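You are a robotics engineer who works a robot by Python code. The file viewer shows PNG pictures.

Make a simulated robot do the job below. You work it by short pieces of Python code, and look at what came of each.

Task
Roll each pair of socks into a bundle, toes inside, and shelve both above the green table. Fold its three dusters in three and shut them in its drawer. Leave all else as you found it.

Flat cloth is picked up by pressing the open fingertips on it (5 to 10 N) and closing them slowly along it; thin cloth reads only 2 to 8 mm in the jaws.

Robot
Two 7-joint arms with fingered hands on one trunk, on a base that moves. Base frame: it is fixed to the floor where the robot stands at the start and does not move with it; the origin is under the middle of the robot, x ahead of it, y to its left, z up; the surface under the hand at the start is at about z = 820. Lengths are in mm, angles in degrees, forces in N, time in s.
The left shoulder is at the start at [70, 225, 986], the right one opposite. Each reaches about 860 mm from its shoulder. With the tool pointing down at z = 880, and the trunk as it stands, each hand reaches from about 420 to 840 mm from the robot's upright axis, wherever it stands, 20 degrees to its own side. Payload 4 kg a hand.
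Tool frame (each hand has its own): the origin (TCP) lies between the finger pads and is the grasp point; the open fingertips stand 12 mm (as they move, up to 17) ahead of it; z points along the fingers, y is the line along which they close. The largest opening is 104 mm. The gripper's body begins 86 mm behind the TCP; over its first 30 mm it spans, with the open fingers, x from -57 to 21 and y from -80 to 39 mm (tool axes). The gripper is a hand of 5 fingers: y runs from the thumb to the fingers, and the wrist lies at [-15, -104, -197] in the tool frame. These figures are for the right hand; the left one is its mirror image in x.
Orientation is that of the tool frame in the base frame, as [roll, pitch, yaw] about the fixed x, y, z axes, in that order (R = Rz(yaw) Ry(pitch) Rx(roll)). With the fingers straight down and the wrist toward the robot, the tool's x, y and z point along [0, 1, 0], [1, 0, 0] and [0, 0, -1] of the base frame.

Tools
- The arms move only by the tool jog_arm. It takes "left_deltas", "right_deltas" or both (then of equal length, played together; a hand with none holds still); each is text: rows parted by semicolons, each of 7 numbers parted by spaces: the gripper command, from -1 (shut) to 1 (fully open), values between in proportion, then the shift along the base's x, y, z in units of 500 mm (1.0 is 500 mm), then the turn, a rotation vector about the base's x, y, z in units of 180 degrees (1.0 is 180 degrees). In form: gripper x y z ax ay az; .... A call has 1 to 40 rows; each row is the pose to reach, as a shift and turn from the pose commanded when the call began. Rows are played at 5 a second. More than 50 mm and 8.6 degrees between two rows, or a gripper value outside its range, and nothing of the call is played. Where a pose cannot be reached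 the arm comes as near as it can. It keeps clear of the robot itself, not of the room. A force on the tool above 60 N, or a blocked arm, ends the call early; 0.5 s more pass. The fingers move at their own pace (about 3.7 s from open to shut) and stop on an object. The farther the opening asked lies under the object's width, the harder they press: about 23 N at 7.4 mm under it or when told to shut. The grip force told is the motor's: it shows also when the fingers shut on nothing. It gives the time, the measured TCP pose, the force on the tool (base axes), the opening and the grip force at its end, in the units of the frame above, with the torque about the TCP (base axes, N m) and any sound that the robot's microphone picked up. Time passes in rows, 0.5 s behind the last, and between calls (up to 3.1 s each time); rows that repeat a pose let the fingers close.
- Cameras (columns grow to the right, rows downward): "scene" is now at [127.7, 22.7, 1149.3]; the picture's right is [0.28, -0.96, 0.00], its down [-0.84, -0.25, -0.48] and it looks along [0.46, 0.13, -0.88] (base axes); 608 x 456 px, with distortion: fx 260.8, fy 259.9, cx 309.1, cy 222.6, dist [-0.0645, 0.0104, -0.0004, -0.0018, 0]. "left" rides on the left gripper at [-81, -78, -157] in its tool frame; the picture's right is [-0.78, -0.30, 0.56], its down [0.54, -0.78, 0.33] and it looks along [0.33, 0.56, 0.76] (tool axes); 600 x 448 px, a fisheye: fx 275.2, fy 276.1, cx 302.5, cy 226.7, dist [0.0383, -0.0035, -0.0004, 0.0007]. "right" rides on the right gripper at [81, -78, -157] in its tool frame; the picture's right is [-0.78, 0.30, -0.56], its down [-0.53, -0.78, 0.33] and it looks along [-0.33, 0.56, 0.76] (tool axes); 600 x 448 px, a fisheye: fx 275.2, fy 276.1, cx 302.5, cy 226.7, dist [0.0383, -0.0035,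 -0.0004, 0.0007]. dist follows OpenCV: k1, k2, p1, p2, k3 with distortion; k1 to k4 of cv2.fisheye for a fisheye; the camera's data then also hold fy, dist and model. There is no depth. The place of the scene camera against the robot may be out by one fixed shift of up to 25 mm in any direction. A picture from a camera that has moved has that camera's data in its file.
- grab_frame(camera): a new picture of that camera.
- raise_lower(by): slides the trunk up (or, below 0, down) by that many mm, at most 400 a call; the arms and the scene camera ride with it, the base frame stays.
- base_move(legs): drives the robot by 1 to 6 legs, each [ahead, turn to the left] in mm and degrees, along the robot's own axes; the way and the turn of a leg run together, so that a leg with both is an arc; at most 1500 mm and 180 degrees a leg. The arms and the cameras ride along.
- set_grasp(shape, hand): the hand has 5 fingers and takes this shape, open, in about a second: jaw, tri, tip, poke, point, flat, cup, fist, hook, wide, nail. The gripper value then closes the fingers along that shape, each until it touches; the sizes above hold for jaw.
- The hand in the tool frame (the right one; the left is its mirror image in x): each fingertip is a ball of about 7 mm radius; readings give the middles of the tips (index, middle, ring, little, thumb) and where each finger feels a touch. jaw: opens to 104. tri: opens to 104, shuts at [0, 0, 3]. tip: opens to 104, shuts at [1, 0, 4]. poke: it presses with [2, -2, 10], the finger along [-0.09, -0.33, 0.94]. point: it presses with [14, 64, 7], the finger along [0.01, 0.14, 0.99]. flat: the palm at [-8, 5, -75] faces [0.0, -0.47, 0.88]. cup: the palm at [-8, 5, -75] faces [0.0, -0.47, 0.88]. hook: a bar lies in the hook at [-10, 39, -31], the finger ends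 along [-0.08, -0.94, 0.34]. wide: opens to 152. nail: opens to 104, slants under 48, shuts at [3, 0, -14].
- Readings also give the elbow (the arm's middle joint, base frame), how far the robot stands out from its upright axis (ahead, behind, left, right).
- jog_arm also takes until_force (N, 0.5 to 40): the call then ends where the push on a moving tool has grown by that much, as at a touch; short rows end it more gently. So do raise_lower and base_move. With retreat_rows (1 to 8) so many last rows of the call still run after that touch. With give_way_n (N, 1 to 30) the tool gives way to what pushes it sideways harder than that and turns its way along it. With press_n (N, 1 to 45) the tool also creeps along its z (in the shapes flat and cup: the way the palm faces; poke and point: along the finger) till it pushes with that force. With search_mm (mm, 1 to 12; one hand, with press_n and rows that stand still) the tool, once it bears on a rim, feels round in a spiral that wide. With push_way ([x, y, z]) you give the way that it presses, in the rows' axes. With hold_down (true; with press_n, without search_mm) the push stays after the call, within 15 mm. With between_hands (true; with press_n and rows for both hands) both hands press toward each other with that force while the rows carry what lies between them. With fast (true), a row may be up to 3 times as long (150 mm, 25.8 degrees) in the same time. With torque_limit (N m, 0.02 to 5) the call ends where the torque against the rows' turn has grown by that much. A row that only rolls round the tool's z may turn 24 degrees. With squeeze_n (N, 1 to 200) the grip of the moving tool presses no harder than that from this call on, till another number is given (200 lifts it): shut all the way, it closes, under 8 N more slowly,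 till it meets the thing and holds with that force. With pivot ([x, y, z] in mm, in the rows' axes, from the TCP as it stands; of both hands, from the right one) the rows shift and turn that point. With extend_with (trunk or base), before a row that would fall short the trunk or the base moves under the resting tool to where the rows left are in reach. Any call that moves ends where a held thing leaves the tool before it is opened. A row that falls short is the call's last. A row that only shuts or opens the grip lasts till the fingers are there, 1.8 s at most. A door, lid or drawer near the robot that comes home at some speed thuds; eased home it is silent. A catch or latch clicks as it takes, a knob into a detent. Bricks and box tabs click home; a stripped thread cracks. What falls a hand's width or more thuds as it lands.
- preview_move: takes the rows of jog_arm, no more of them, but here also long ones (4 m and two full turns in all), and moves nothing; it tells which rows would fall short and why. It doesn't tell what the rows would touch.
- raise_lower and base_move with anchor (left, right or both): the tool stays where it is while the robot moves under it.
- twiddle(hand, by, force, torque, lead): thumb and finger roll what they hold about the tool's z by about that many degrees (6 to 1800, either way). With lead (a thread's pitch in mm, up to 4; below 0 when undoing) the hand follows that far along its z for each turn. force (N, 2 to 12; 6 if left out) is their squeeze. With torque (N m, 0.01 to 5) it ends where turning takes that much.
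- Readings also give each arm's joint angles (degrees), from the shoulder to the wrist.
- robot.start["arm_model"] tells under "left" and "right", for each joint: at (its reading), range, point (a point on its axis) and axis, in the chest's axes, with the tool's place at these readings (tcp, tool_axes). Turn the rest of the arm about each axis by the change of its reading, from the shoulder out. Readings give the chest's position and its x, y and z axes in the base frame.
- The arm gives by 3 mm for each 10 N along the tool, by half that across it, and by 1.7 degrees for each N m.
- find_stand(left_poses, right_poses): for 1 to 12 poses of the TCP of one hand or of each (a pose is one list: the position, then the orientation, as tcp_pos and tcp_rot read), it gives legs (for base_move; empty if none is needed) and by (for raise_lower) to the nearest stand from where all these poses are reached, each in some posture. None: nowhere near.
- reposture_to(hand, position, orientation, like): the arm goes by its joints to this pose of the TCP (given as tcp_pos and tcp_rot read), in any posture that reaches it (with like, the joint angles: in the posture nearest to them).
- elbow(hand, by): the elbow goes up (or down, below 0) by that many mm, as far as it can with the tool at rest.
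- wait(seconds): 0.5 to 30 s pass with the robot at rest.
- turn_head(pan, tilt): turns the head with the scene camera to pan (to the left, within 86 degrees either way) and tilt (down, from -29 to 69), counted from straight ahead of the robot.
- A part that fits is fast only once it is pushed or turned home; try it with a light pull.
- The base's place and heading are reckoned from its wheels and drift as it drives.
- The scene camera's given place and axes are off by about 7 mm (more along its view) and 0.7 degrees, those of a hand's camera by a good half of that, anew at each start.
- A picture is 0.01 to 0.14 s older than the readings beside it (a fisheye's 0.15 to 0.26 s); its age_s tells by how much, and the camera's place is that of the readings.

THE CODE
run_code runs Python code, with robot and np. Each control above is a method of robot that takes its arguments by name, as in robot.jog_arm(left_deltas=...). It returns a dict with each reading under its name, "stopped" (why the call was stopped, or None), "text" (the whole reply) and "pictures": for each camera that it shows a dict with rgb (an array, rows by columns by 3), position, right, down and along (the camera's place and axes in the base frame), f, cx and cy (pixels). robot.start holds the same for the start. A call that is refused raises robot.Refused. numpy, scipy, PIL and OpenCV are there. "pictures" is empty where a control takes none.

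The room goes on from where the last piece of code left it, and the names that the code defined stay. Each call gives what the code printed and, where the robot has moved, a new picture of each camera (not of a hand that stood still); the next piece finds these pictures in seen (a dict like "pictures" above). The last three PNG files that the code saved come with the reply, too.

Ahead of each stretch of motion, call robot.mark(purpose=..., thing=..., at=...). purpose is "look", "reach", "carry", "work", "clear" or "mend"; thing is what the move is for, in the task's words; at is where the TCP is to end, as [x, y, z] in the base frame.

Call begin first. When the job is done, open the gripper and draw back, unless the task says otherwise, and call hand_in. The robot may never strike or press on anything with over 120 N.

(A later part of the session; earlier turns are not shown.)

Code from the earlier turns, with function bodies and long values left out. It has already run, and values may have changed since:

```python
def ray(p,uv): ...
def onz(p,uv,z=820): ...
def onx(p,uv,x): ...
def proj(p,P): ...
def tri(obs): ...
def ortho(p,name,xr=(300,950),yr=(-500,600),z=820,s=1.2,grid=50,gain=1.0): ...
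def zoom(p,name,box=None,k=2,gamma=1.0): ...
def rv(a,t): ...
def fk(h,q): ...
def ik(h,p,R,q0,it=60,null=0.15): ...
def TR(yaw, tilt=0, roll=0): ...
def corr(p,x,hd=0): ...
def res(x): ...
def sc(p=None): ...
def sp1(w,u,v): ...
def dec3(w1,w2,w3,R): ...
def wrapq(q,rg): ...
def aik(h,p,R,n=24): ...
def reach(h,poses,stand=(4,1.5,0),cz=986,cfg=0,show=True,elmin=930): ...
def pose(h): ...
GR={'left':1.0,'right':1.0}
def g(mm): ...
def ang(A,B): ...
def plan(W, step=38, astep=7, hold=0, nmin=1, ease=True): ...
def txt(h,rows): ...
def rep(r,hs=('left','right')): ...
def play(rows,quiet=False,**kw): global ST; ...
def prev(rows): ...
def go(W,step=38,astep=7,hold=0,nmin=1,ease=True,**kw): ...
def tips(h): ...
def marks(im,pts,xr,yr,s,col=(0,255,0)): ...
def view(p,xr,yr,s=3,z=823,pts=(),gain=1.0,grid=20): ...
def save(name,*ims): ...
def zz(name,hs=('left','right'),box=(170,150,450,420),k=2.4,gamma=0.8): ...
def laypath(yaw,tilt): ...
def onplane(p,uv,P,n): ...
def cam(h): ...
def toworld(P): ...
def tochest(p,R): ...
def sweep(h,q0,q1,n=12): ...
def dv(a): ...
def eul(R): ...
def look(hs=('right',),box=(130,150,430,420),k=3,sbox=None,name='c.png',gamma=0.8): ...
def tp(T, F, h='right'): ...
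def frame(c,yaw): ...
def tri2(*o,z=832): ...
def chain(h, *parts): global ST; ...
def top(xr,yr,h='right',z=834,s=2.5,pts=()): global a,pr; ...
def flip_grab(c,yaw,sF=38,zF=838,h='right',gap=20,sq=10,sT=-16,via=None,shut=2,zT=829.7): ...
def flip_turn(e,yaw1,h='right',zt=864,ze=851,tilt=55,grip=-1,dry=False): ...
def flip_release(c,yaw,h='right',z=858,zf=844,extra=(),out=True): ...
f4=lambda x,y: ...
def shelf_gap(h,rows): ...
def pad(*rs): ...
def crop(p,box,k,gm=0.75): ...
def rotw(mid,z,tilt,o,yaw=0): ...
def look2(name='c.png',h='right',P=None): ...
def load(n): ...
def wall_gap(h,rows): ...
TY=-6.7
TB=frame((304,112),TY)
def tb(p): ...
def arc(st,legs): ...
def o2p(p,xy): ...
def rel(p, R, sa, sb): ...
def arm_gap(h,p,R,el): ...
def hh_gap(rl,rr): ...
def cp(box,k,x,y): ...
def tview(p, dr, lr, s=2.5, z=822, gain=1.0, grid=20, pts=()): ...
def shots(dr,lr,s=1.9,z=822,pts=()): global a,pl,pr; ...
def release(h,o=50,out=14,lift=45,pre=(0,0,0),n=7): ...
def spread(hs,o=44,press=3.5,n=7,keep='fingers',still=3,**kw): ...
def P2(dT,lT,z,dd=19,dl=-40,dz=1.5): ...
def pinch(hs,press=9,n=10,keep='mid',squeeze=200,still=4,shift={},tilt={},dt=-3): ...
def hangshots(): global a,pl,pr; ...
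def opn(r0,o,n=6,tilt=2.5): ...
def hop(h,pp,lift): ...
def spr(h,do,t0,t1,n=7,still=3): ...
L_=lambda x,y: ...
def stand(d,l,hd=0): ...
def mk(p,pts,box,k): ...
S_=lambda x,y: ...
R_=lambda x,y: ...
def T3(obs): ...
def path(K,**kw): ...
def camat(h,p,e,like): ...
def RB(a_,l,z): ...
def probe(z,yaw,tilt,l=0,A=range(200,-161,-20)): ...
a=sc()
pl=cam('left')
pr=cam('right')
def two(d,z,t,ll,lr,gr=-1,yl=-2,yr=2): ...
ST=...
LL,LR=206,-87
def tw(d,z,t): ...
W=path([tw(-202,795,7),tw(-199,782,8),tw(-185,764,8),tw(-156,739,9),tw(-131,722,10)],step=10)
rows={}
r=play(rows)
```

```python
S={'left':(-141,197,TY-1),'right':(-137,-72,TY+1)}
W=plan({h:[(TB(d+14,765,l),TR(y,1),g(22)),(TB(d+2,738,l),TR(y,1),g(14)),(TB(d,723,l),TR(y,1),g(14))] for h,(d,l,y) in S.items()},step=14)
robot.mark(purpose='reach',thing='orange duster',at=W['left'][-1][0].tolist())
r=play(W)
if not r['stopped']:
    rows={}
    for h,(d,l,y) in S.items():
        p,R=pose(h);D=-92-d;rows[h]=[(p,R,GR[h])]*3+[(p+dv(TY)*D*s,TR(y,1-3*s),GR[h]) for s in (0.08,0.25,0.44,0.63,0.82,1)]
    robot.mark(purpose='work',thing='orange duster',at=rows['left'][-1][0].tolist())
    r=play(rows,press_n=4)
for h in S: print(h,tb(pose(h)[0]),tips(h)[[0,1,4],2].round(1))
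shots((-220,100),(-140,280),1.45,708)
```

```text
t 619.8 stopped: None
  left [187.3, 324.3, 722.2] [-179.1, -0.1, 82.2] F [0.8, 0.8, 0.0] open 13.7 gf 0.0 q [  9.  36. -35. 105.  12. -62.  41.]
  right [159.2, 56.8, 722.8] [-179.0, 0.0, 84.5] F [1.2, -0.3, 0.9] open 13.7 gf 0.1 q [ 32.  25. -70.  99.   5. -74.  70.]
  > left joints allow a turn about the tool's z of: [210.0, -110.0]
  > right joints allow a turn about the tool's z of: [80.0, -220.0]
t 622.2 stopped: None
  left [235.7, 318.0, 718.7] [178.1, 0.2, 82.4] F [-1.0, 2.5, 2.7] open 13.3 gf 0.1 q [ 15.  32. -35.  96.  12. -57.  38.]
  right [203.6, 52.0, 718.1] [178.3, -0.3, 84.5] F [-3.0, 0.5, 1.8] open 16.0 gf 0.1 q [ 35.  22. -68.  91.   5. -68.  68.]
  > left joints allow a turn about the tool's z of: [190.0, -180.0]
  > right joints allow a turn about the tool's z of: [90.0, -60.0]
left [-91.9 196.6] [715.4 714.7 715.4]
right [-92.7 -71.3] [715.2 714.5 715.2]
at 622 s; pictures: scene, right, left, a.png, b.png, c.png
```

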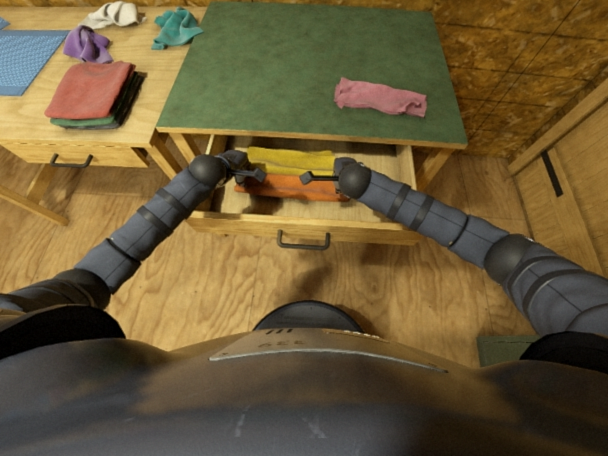

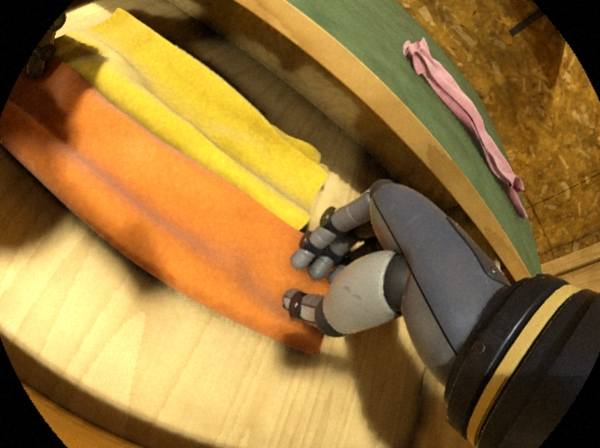

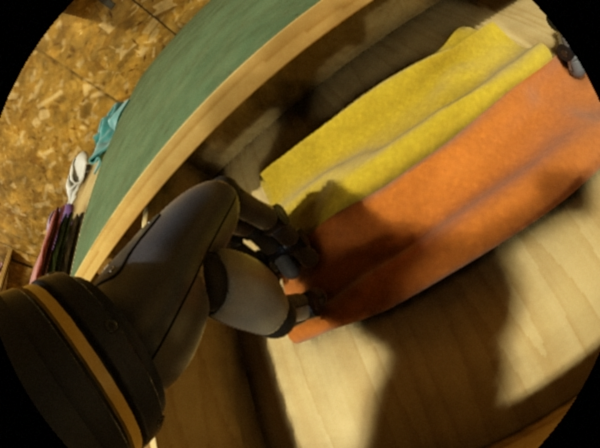

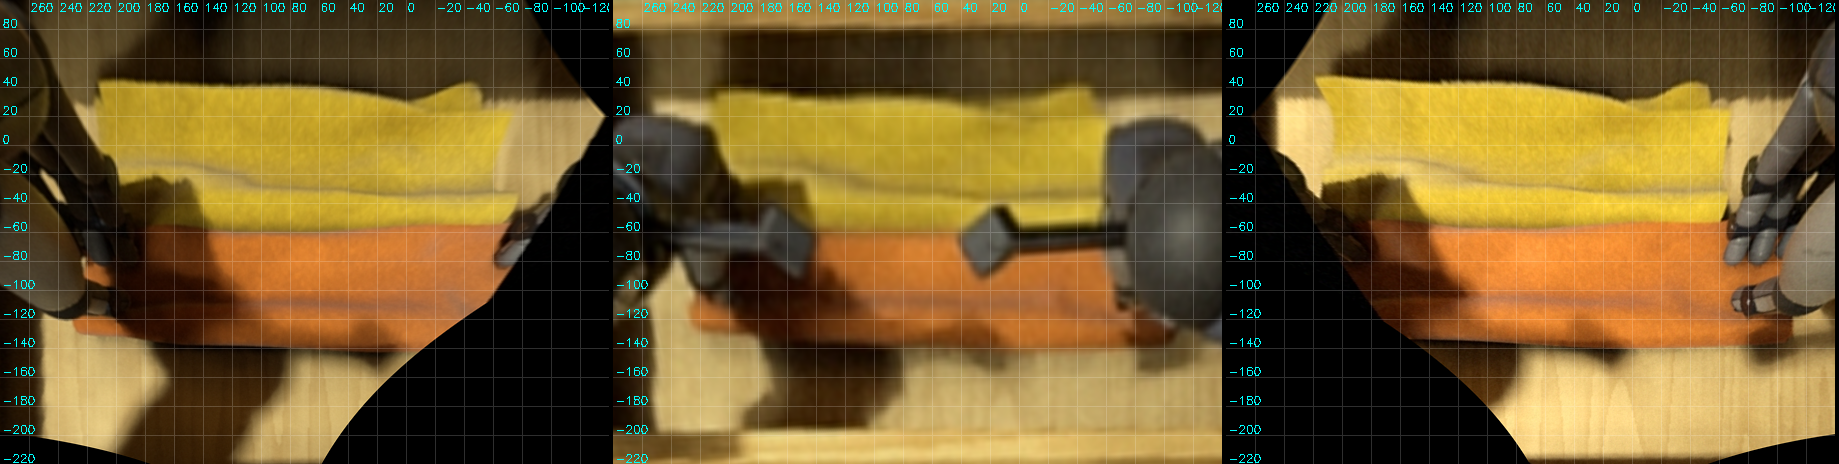

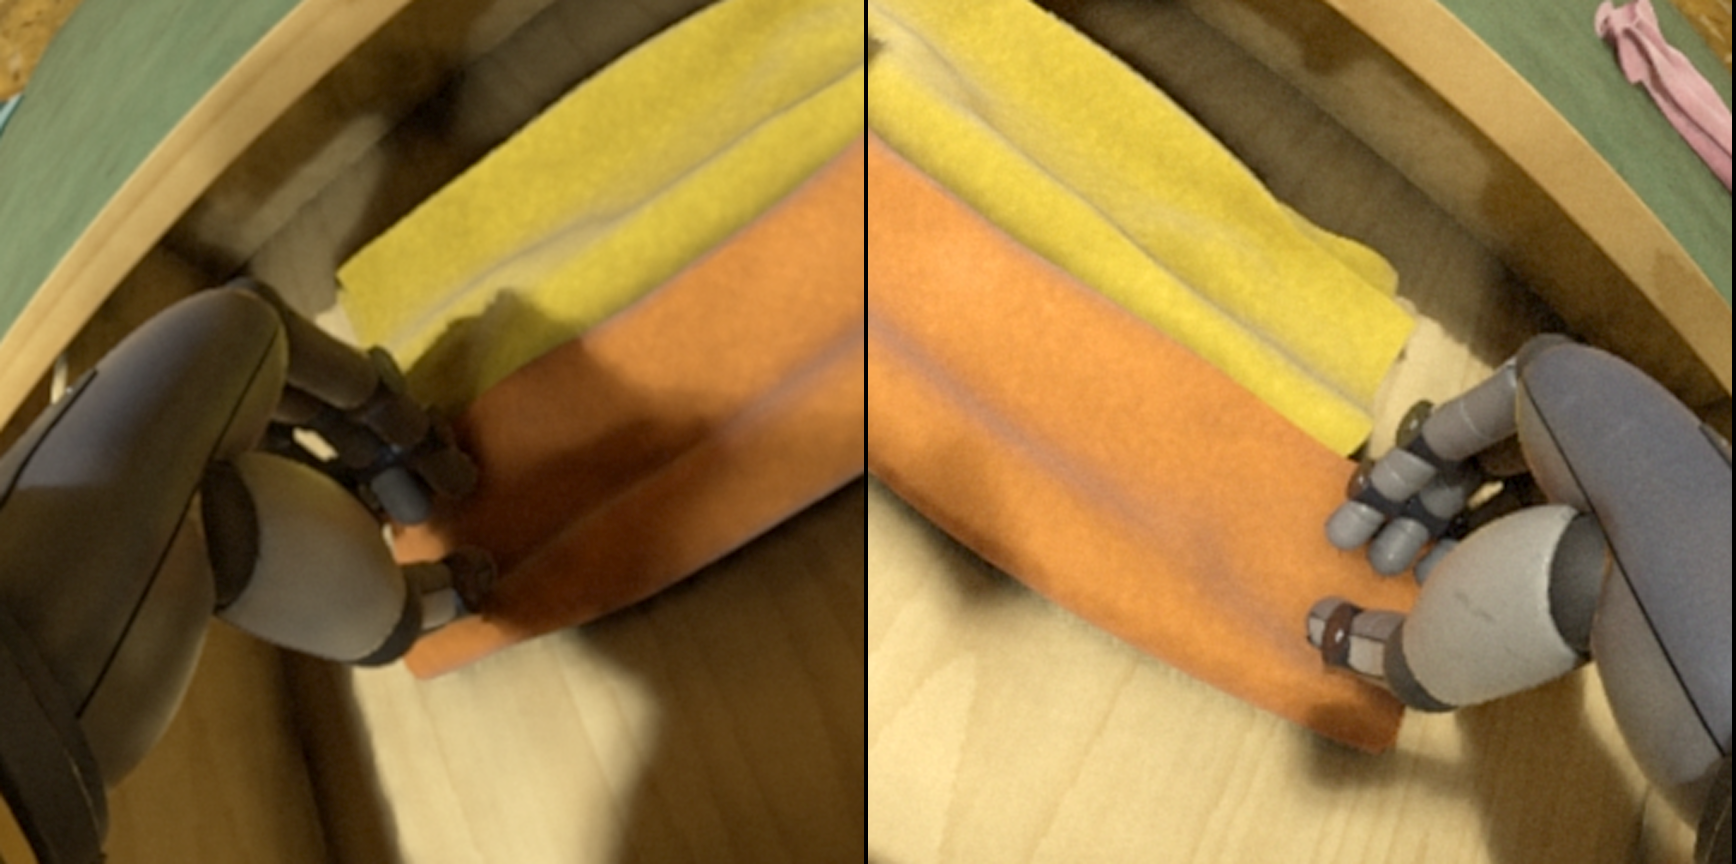

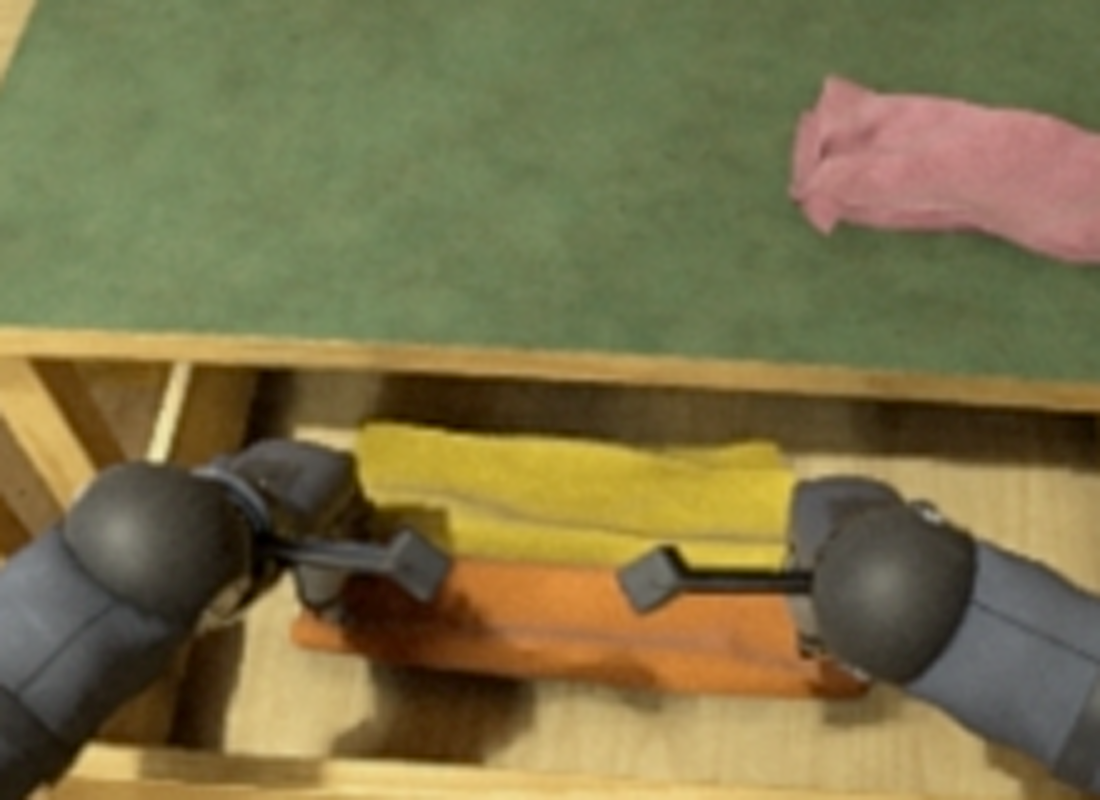

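```python
old=(pl,a,pr)
rows={}
for h,(d,l,y) in S.items():
    p,R=pose(h);rows[h]=[(p+dv(TY)*18*s,TR(y,-2-1*s),GR[h]) for s in (0.15,0.45,0.78,1)]
robot.mark(purpose='work',thing='orange duster',at=rows['left'][-1][0].tolist())
r=play(rows,press_n=4)
for h in S: print(h,tb(pose(h)[0]),tips(h)[[0,1,4],2].round(1))
shots((-220,100),(-140,280),1.45,708)
save('c.png',np.vstack([np.hstack([tview(p,(-90,100),(-90,250),2.6,708) for p in (P[0],P[2])]) for P in (old,(pl,a,pr))]))
```

```text
t 623.5 stopped: None
  left [253.3, 316.0, 718.3] [177.0, 0.2, 82.4] F [-0.1, 1.9, 0.8] open 16.0 gf 9.6 q [ 16.  31. -36.  93.  12. -56.  37.]
  right [221.2, 50.1, 717.7] [176.8, 0.4, 84.2] F [-3.5, 0.2, 3.3] open 11.0 gf 0.9 q [ 36.  21. -68.  87.   4. -67.  68.]
  > left joints allow a turn about the tool's z of: [180.0, -170.0]
  > right joints allow a turn about the tool's z of: [90.0, -60.0]
left [-74.2 196.7] [715.8 714.7 715.3]
right [-75.  -71.1] [714.4 714.4 715.1]
at 624 s; pictures: scene, right, left, a.png, b.png, c.png
```

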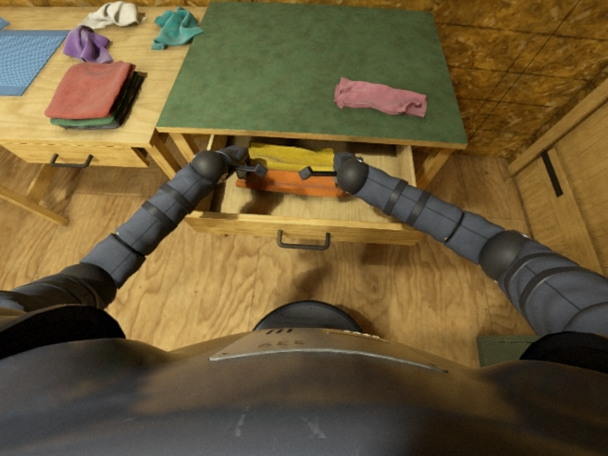

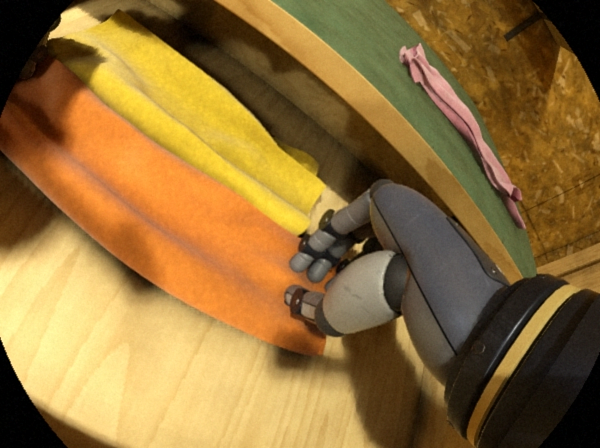

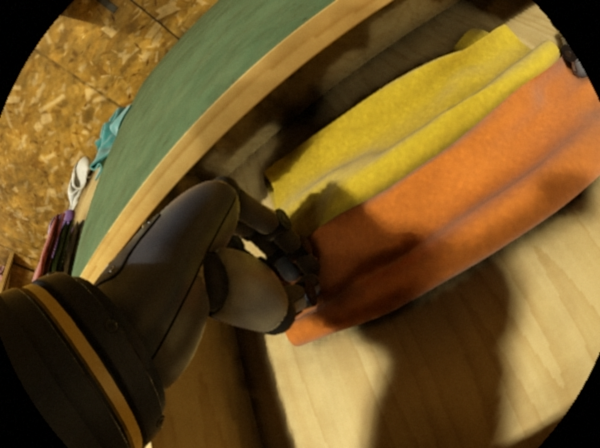

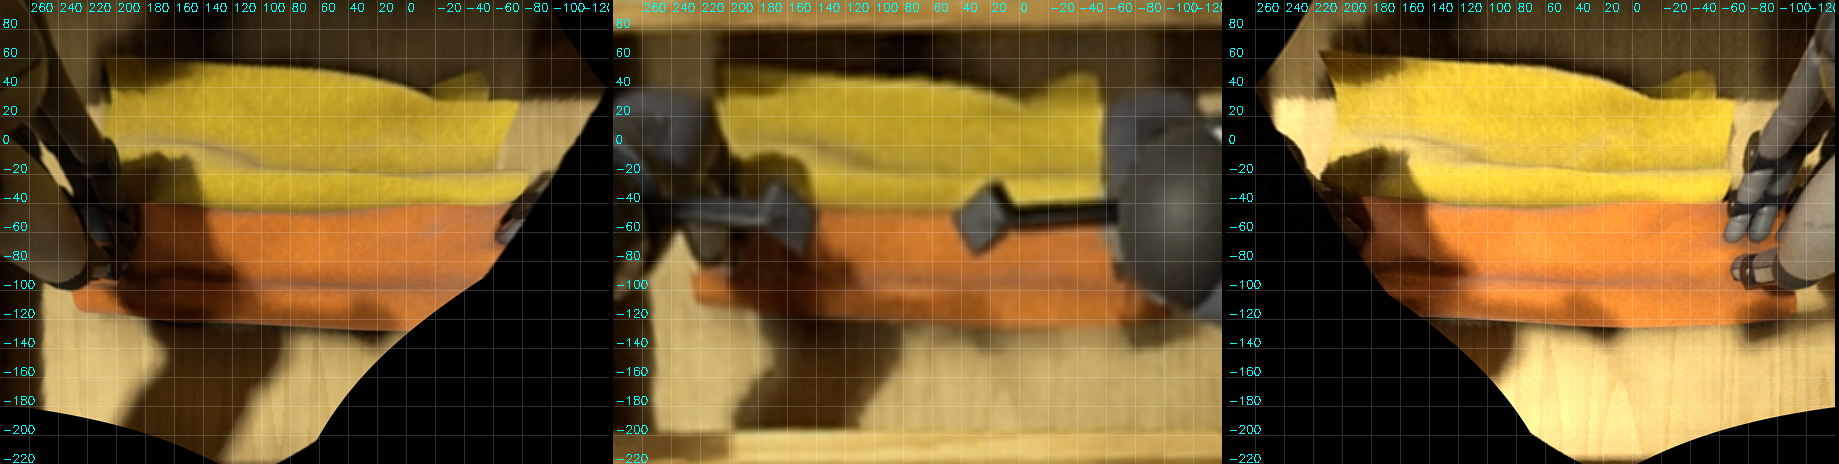

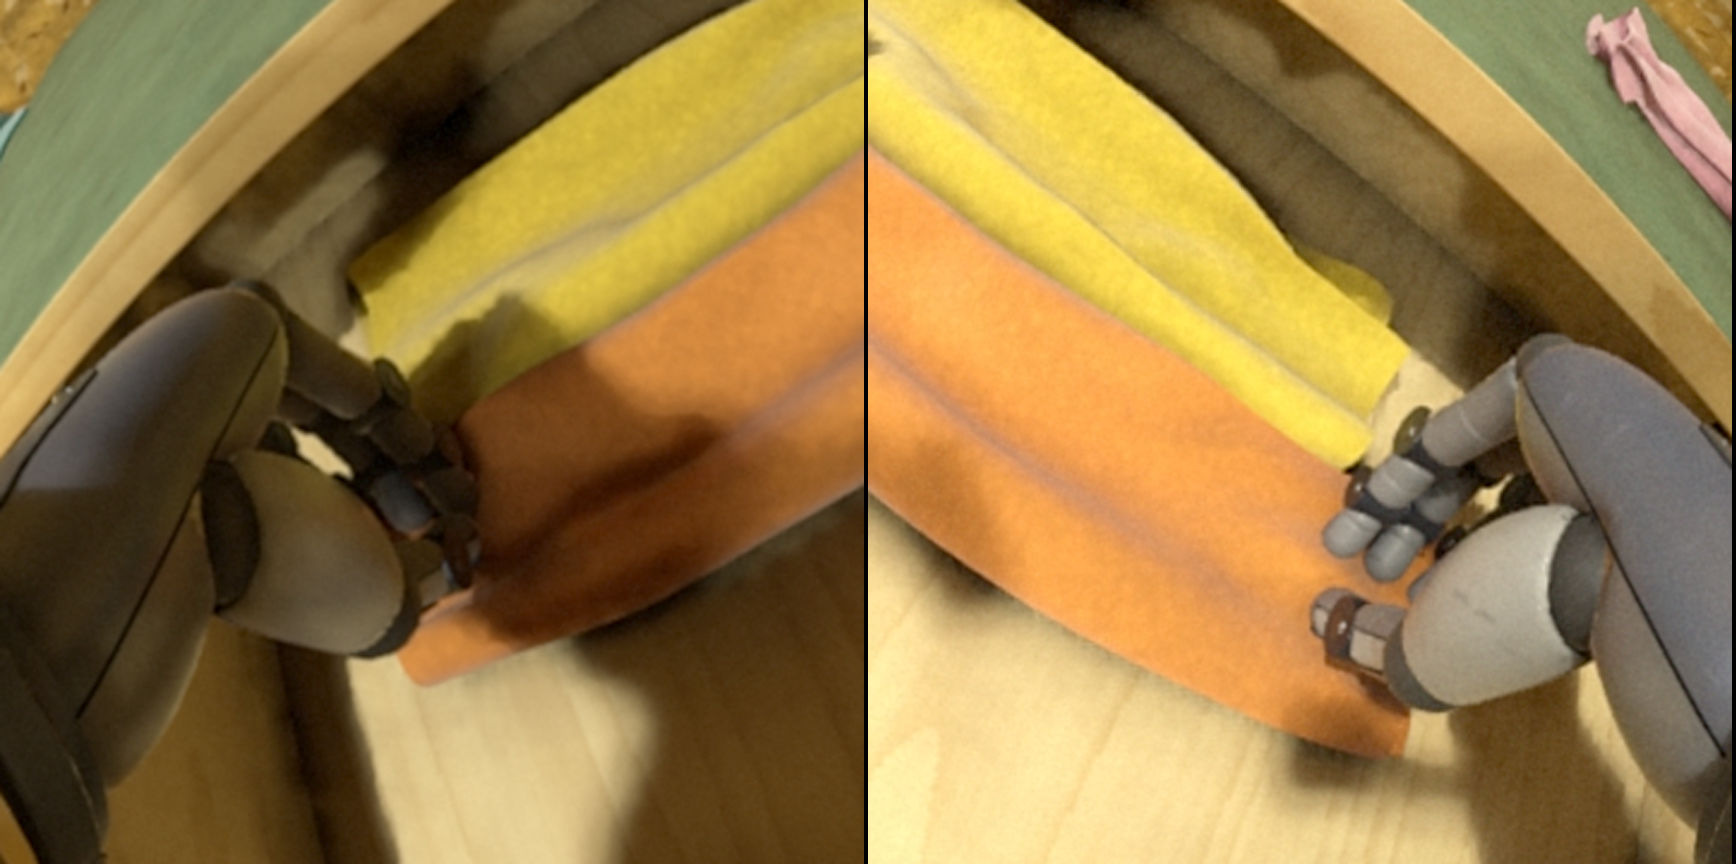

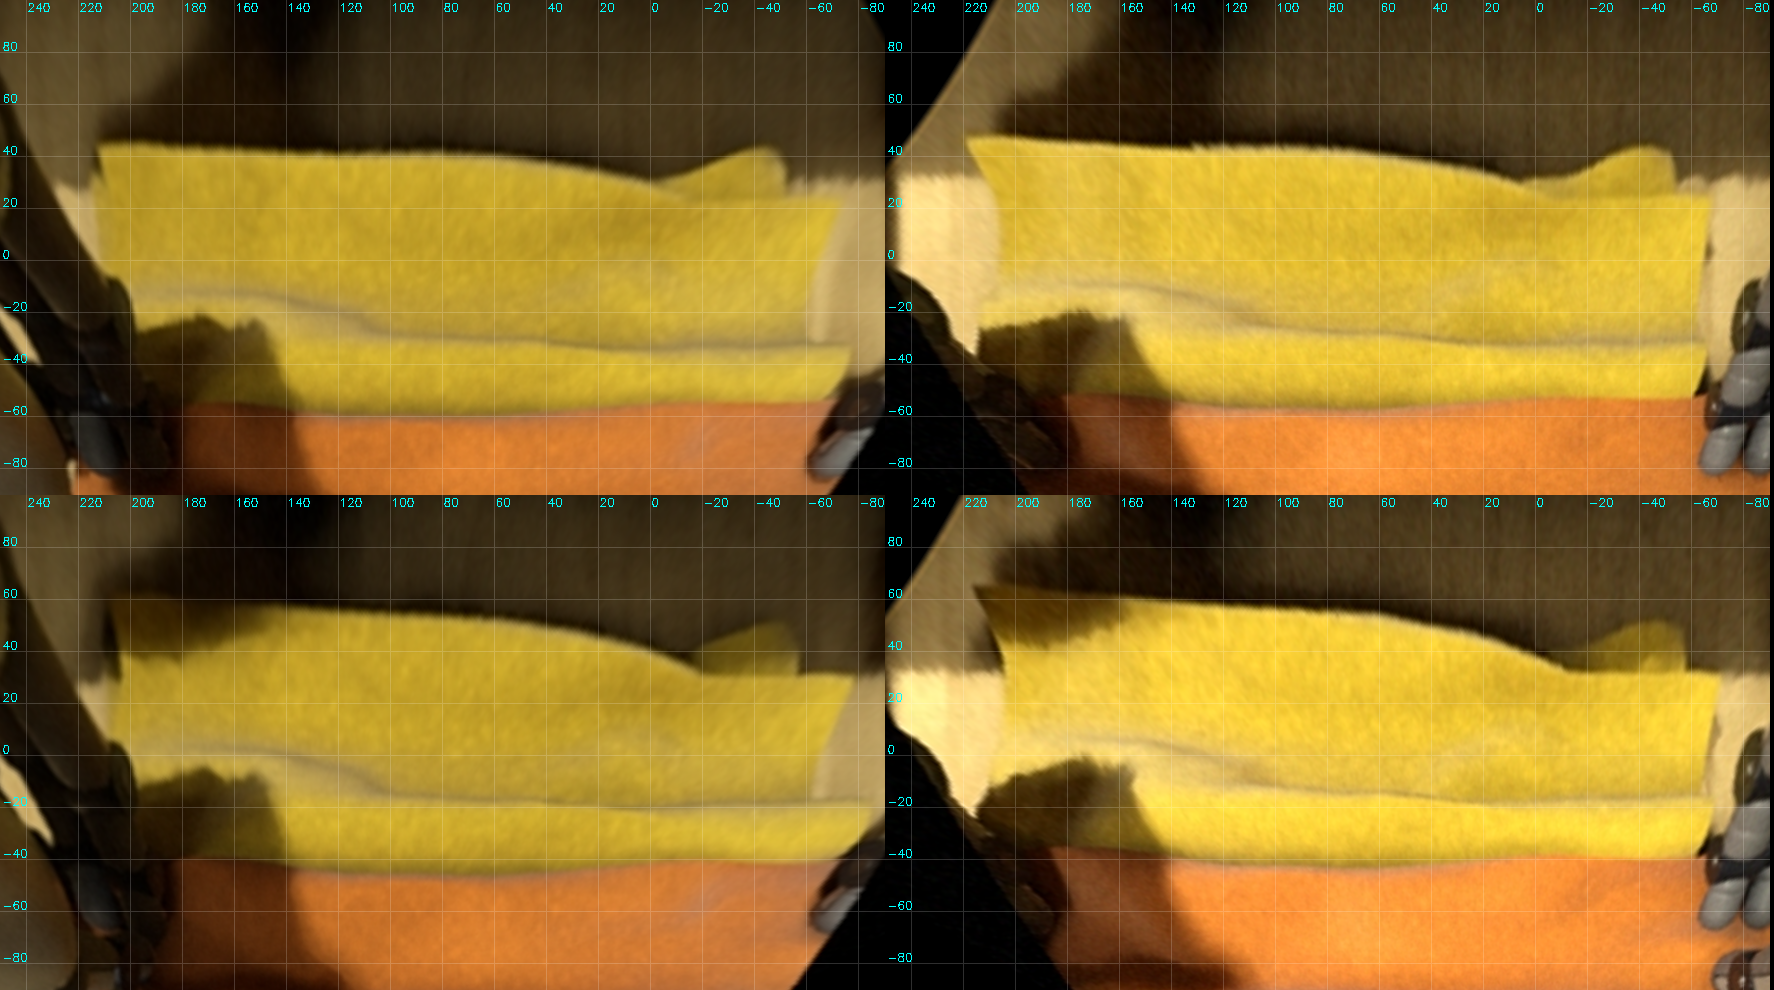

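```python
print(ST['left_fingertips'],ST['right_fingertips'],GR,ST.get('left_touch'),ST.get('right_touch'))
bA=(480,0,600,110);bB=(230,130,350,250)
save('a.png',crop(pl,bA,8,0.8),crop(pr,bB,8,0.9))
bC=(240,140,360,360);bD=(30,0,170,130)
save('b.png',crop(pl,bC,4.5,0.6),crop(pr,bD,7,0.8))
```

```text
[[-6.5, 12.1, 3.2], [11.0, 15.0, 4.4], [27.9, 11.6, -0.3], [41.5, 13.4, -12.1], [0.5, -13.9, 2.3]] [[5.7, 11.2, 3.9], [-10.6, 10.8, 4.0], [-27.3, 7.1, 0.3], [-42.1, 8.0, -11.8], [0.0, -12.1, 1.9]] {'left': np.float64(-0.7307692307692308), 'right': np.float64(-0.7307692307692308)} None None
at 624 s; pictures: a.png, b.png
```

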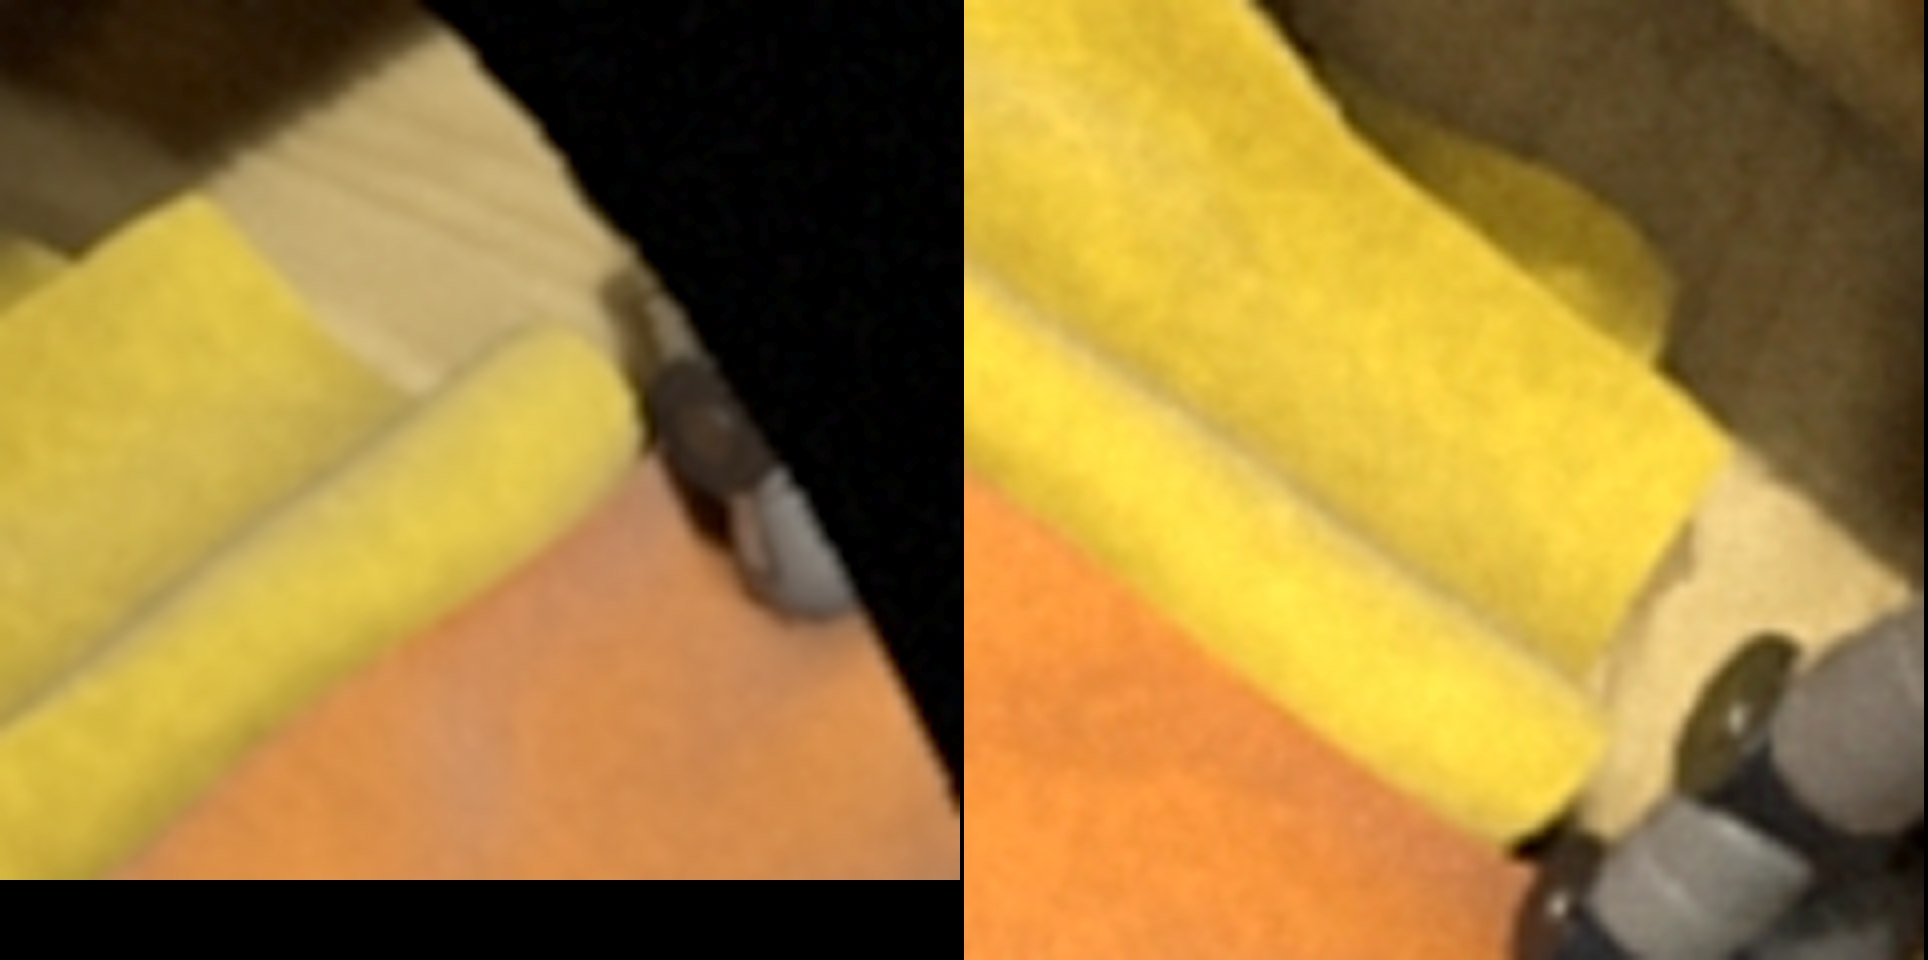

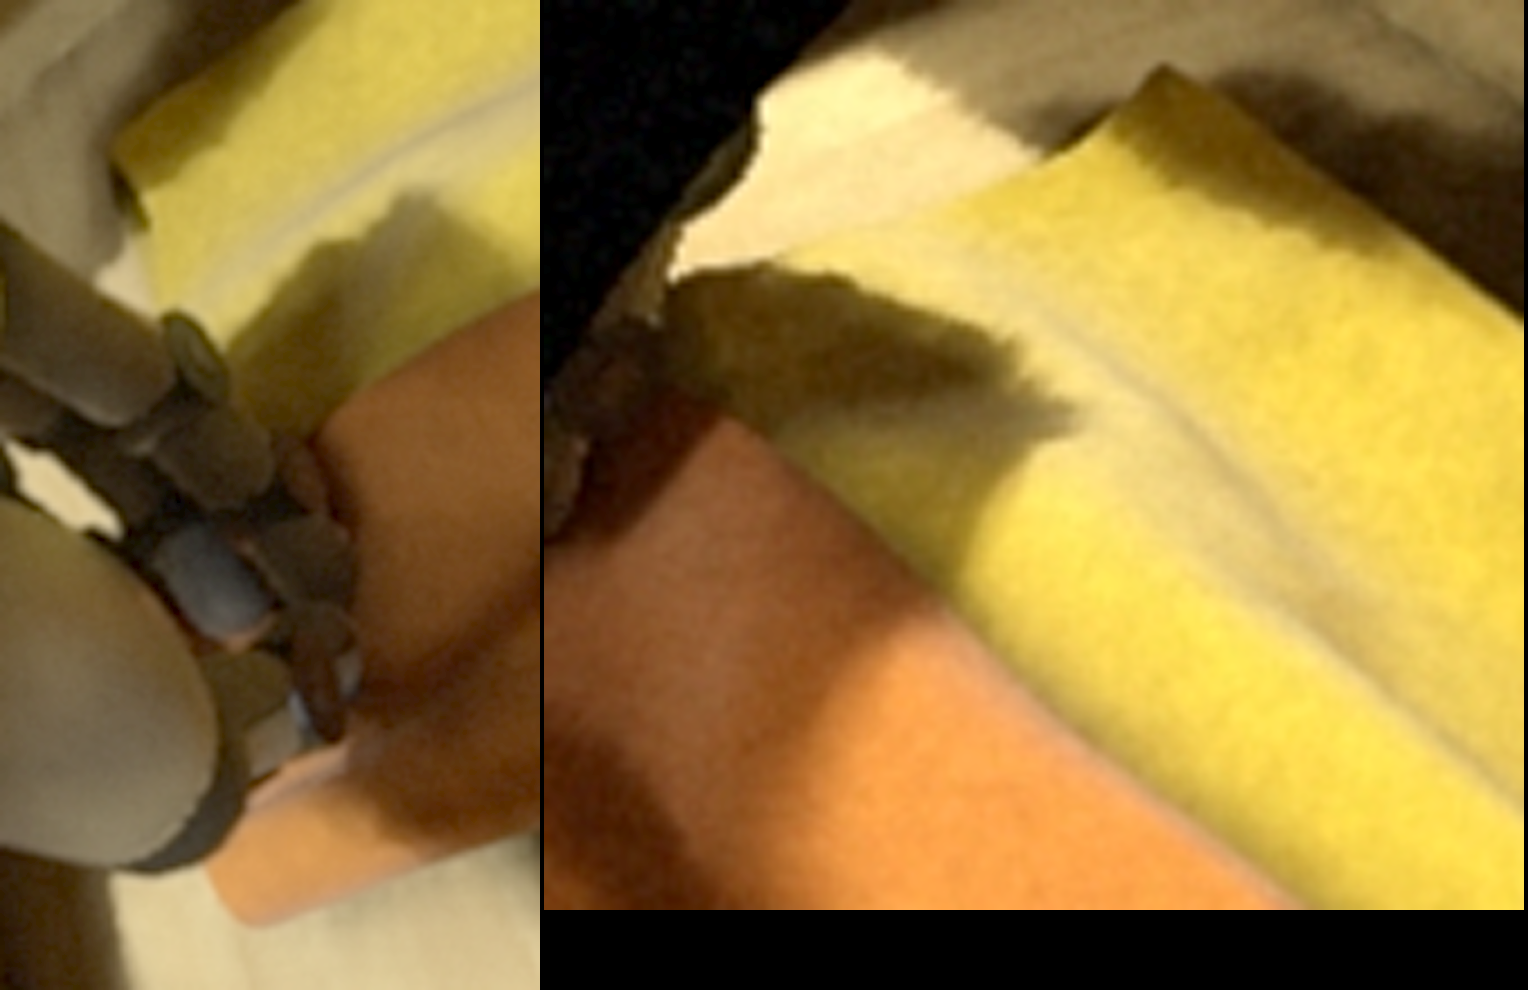

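```python
T3([(pl,cp(bA,8,570,320)),(pr,cp(bB,8,1608-964,735))])
T3([(pl,cp(bA,8,640,440)),(pr,cp(bB,8,1520-964,850))])
T3([(pl,cp(bA,8,200,195)),(pr,cp(bB,8,1738-964,455))])
T3([(pl,cp(bC,4.5,110,150)),(pr,cp(bD,7,1165-544,65))])
T3([(old[0],cp((120,60,480,420),2.4,336,272)),(old[2],cp((100,40,460,400),2.4,0,0)+np.array([18.5,-32]))])
print(old[0]['position'],pl['position'])
```

```text
[-40.7 -56.3] 732 [0.4, 0.4]
[-49.2 -56.6] 723 [0.2, 0.2]
[ 19.  -67.6] 717 [0.2, 0.2]
[ 51.2 204.1] 716 [1.5, 1.5]
[ 35.2 208.1] 715 [0.4, 0.4]
[141.5 248.2 873.5] [156.1 246.7 870. ]
at 624 s; pictures: none, as the robot has not moved
```

```python
rows={}
for h,(d,l,y) in S.items():
    p,R=pose(h);D=-16 if h=='left' else -14;o0=6 if h=='left' else 11
    rows[h]=[(p+dv(TY)*D*s,TR(y,-3+3*s),g(o0+(19-o0)*s if h=='left' else 16)) for s in (0.15,0.35,0.58,0.8,1,1)]
robot.mark(purpose='mend',thing='yellow duster',at=rows['left'][-1][0].tolist())
r=play(rows,press_n=4)
for h in S: print(h,tb(pose(h)[0]),tips(h)[[0,1,4],2].round(1))
shots((-220,100),(-140,280),1.45,708)
save('c.png',crop(pl,bA,8,0.8),crop(pr,bB,8,0.9))
```

```text
t 625.8 stopped: None
  left [238.2, 317.8, 717.6] [179.5, 0.1, 82.3] F [0.1, 0.7, 3.2] open 21.7 gf 15.9 q [ 16.  32. -36.  95.  14. -58.  37.]
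  right [209.0, 51.5, 718.3] [179.5, -0.2, 84.3] F [3.6, 0.4, 5.6] open 14.8 gf 0.0 q [ 35.  21. -68.  89.   7. -68.  67.]
  > left joints allow a turn about the tool's z of: [180.0, -170.0]
  > right joints allow a turn about the tool's z of: [90.0, -140.0]
left [-89.4 196.7] [714.3 714.8 715.1]
right [-87.3 -71.2] [715.3 714.7 714.3]
at 626 s; pictures: scene, right, left, a.png, b.png, c.png
```

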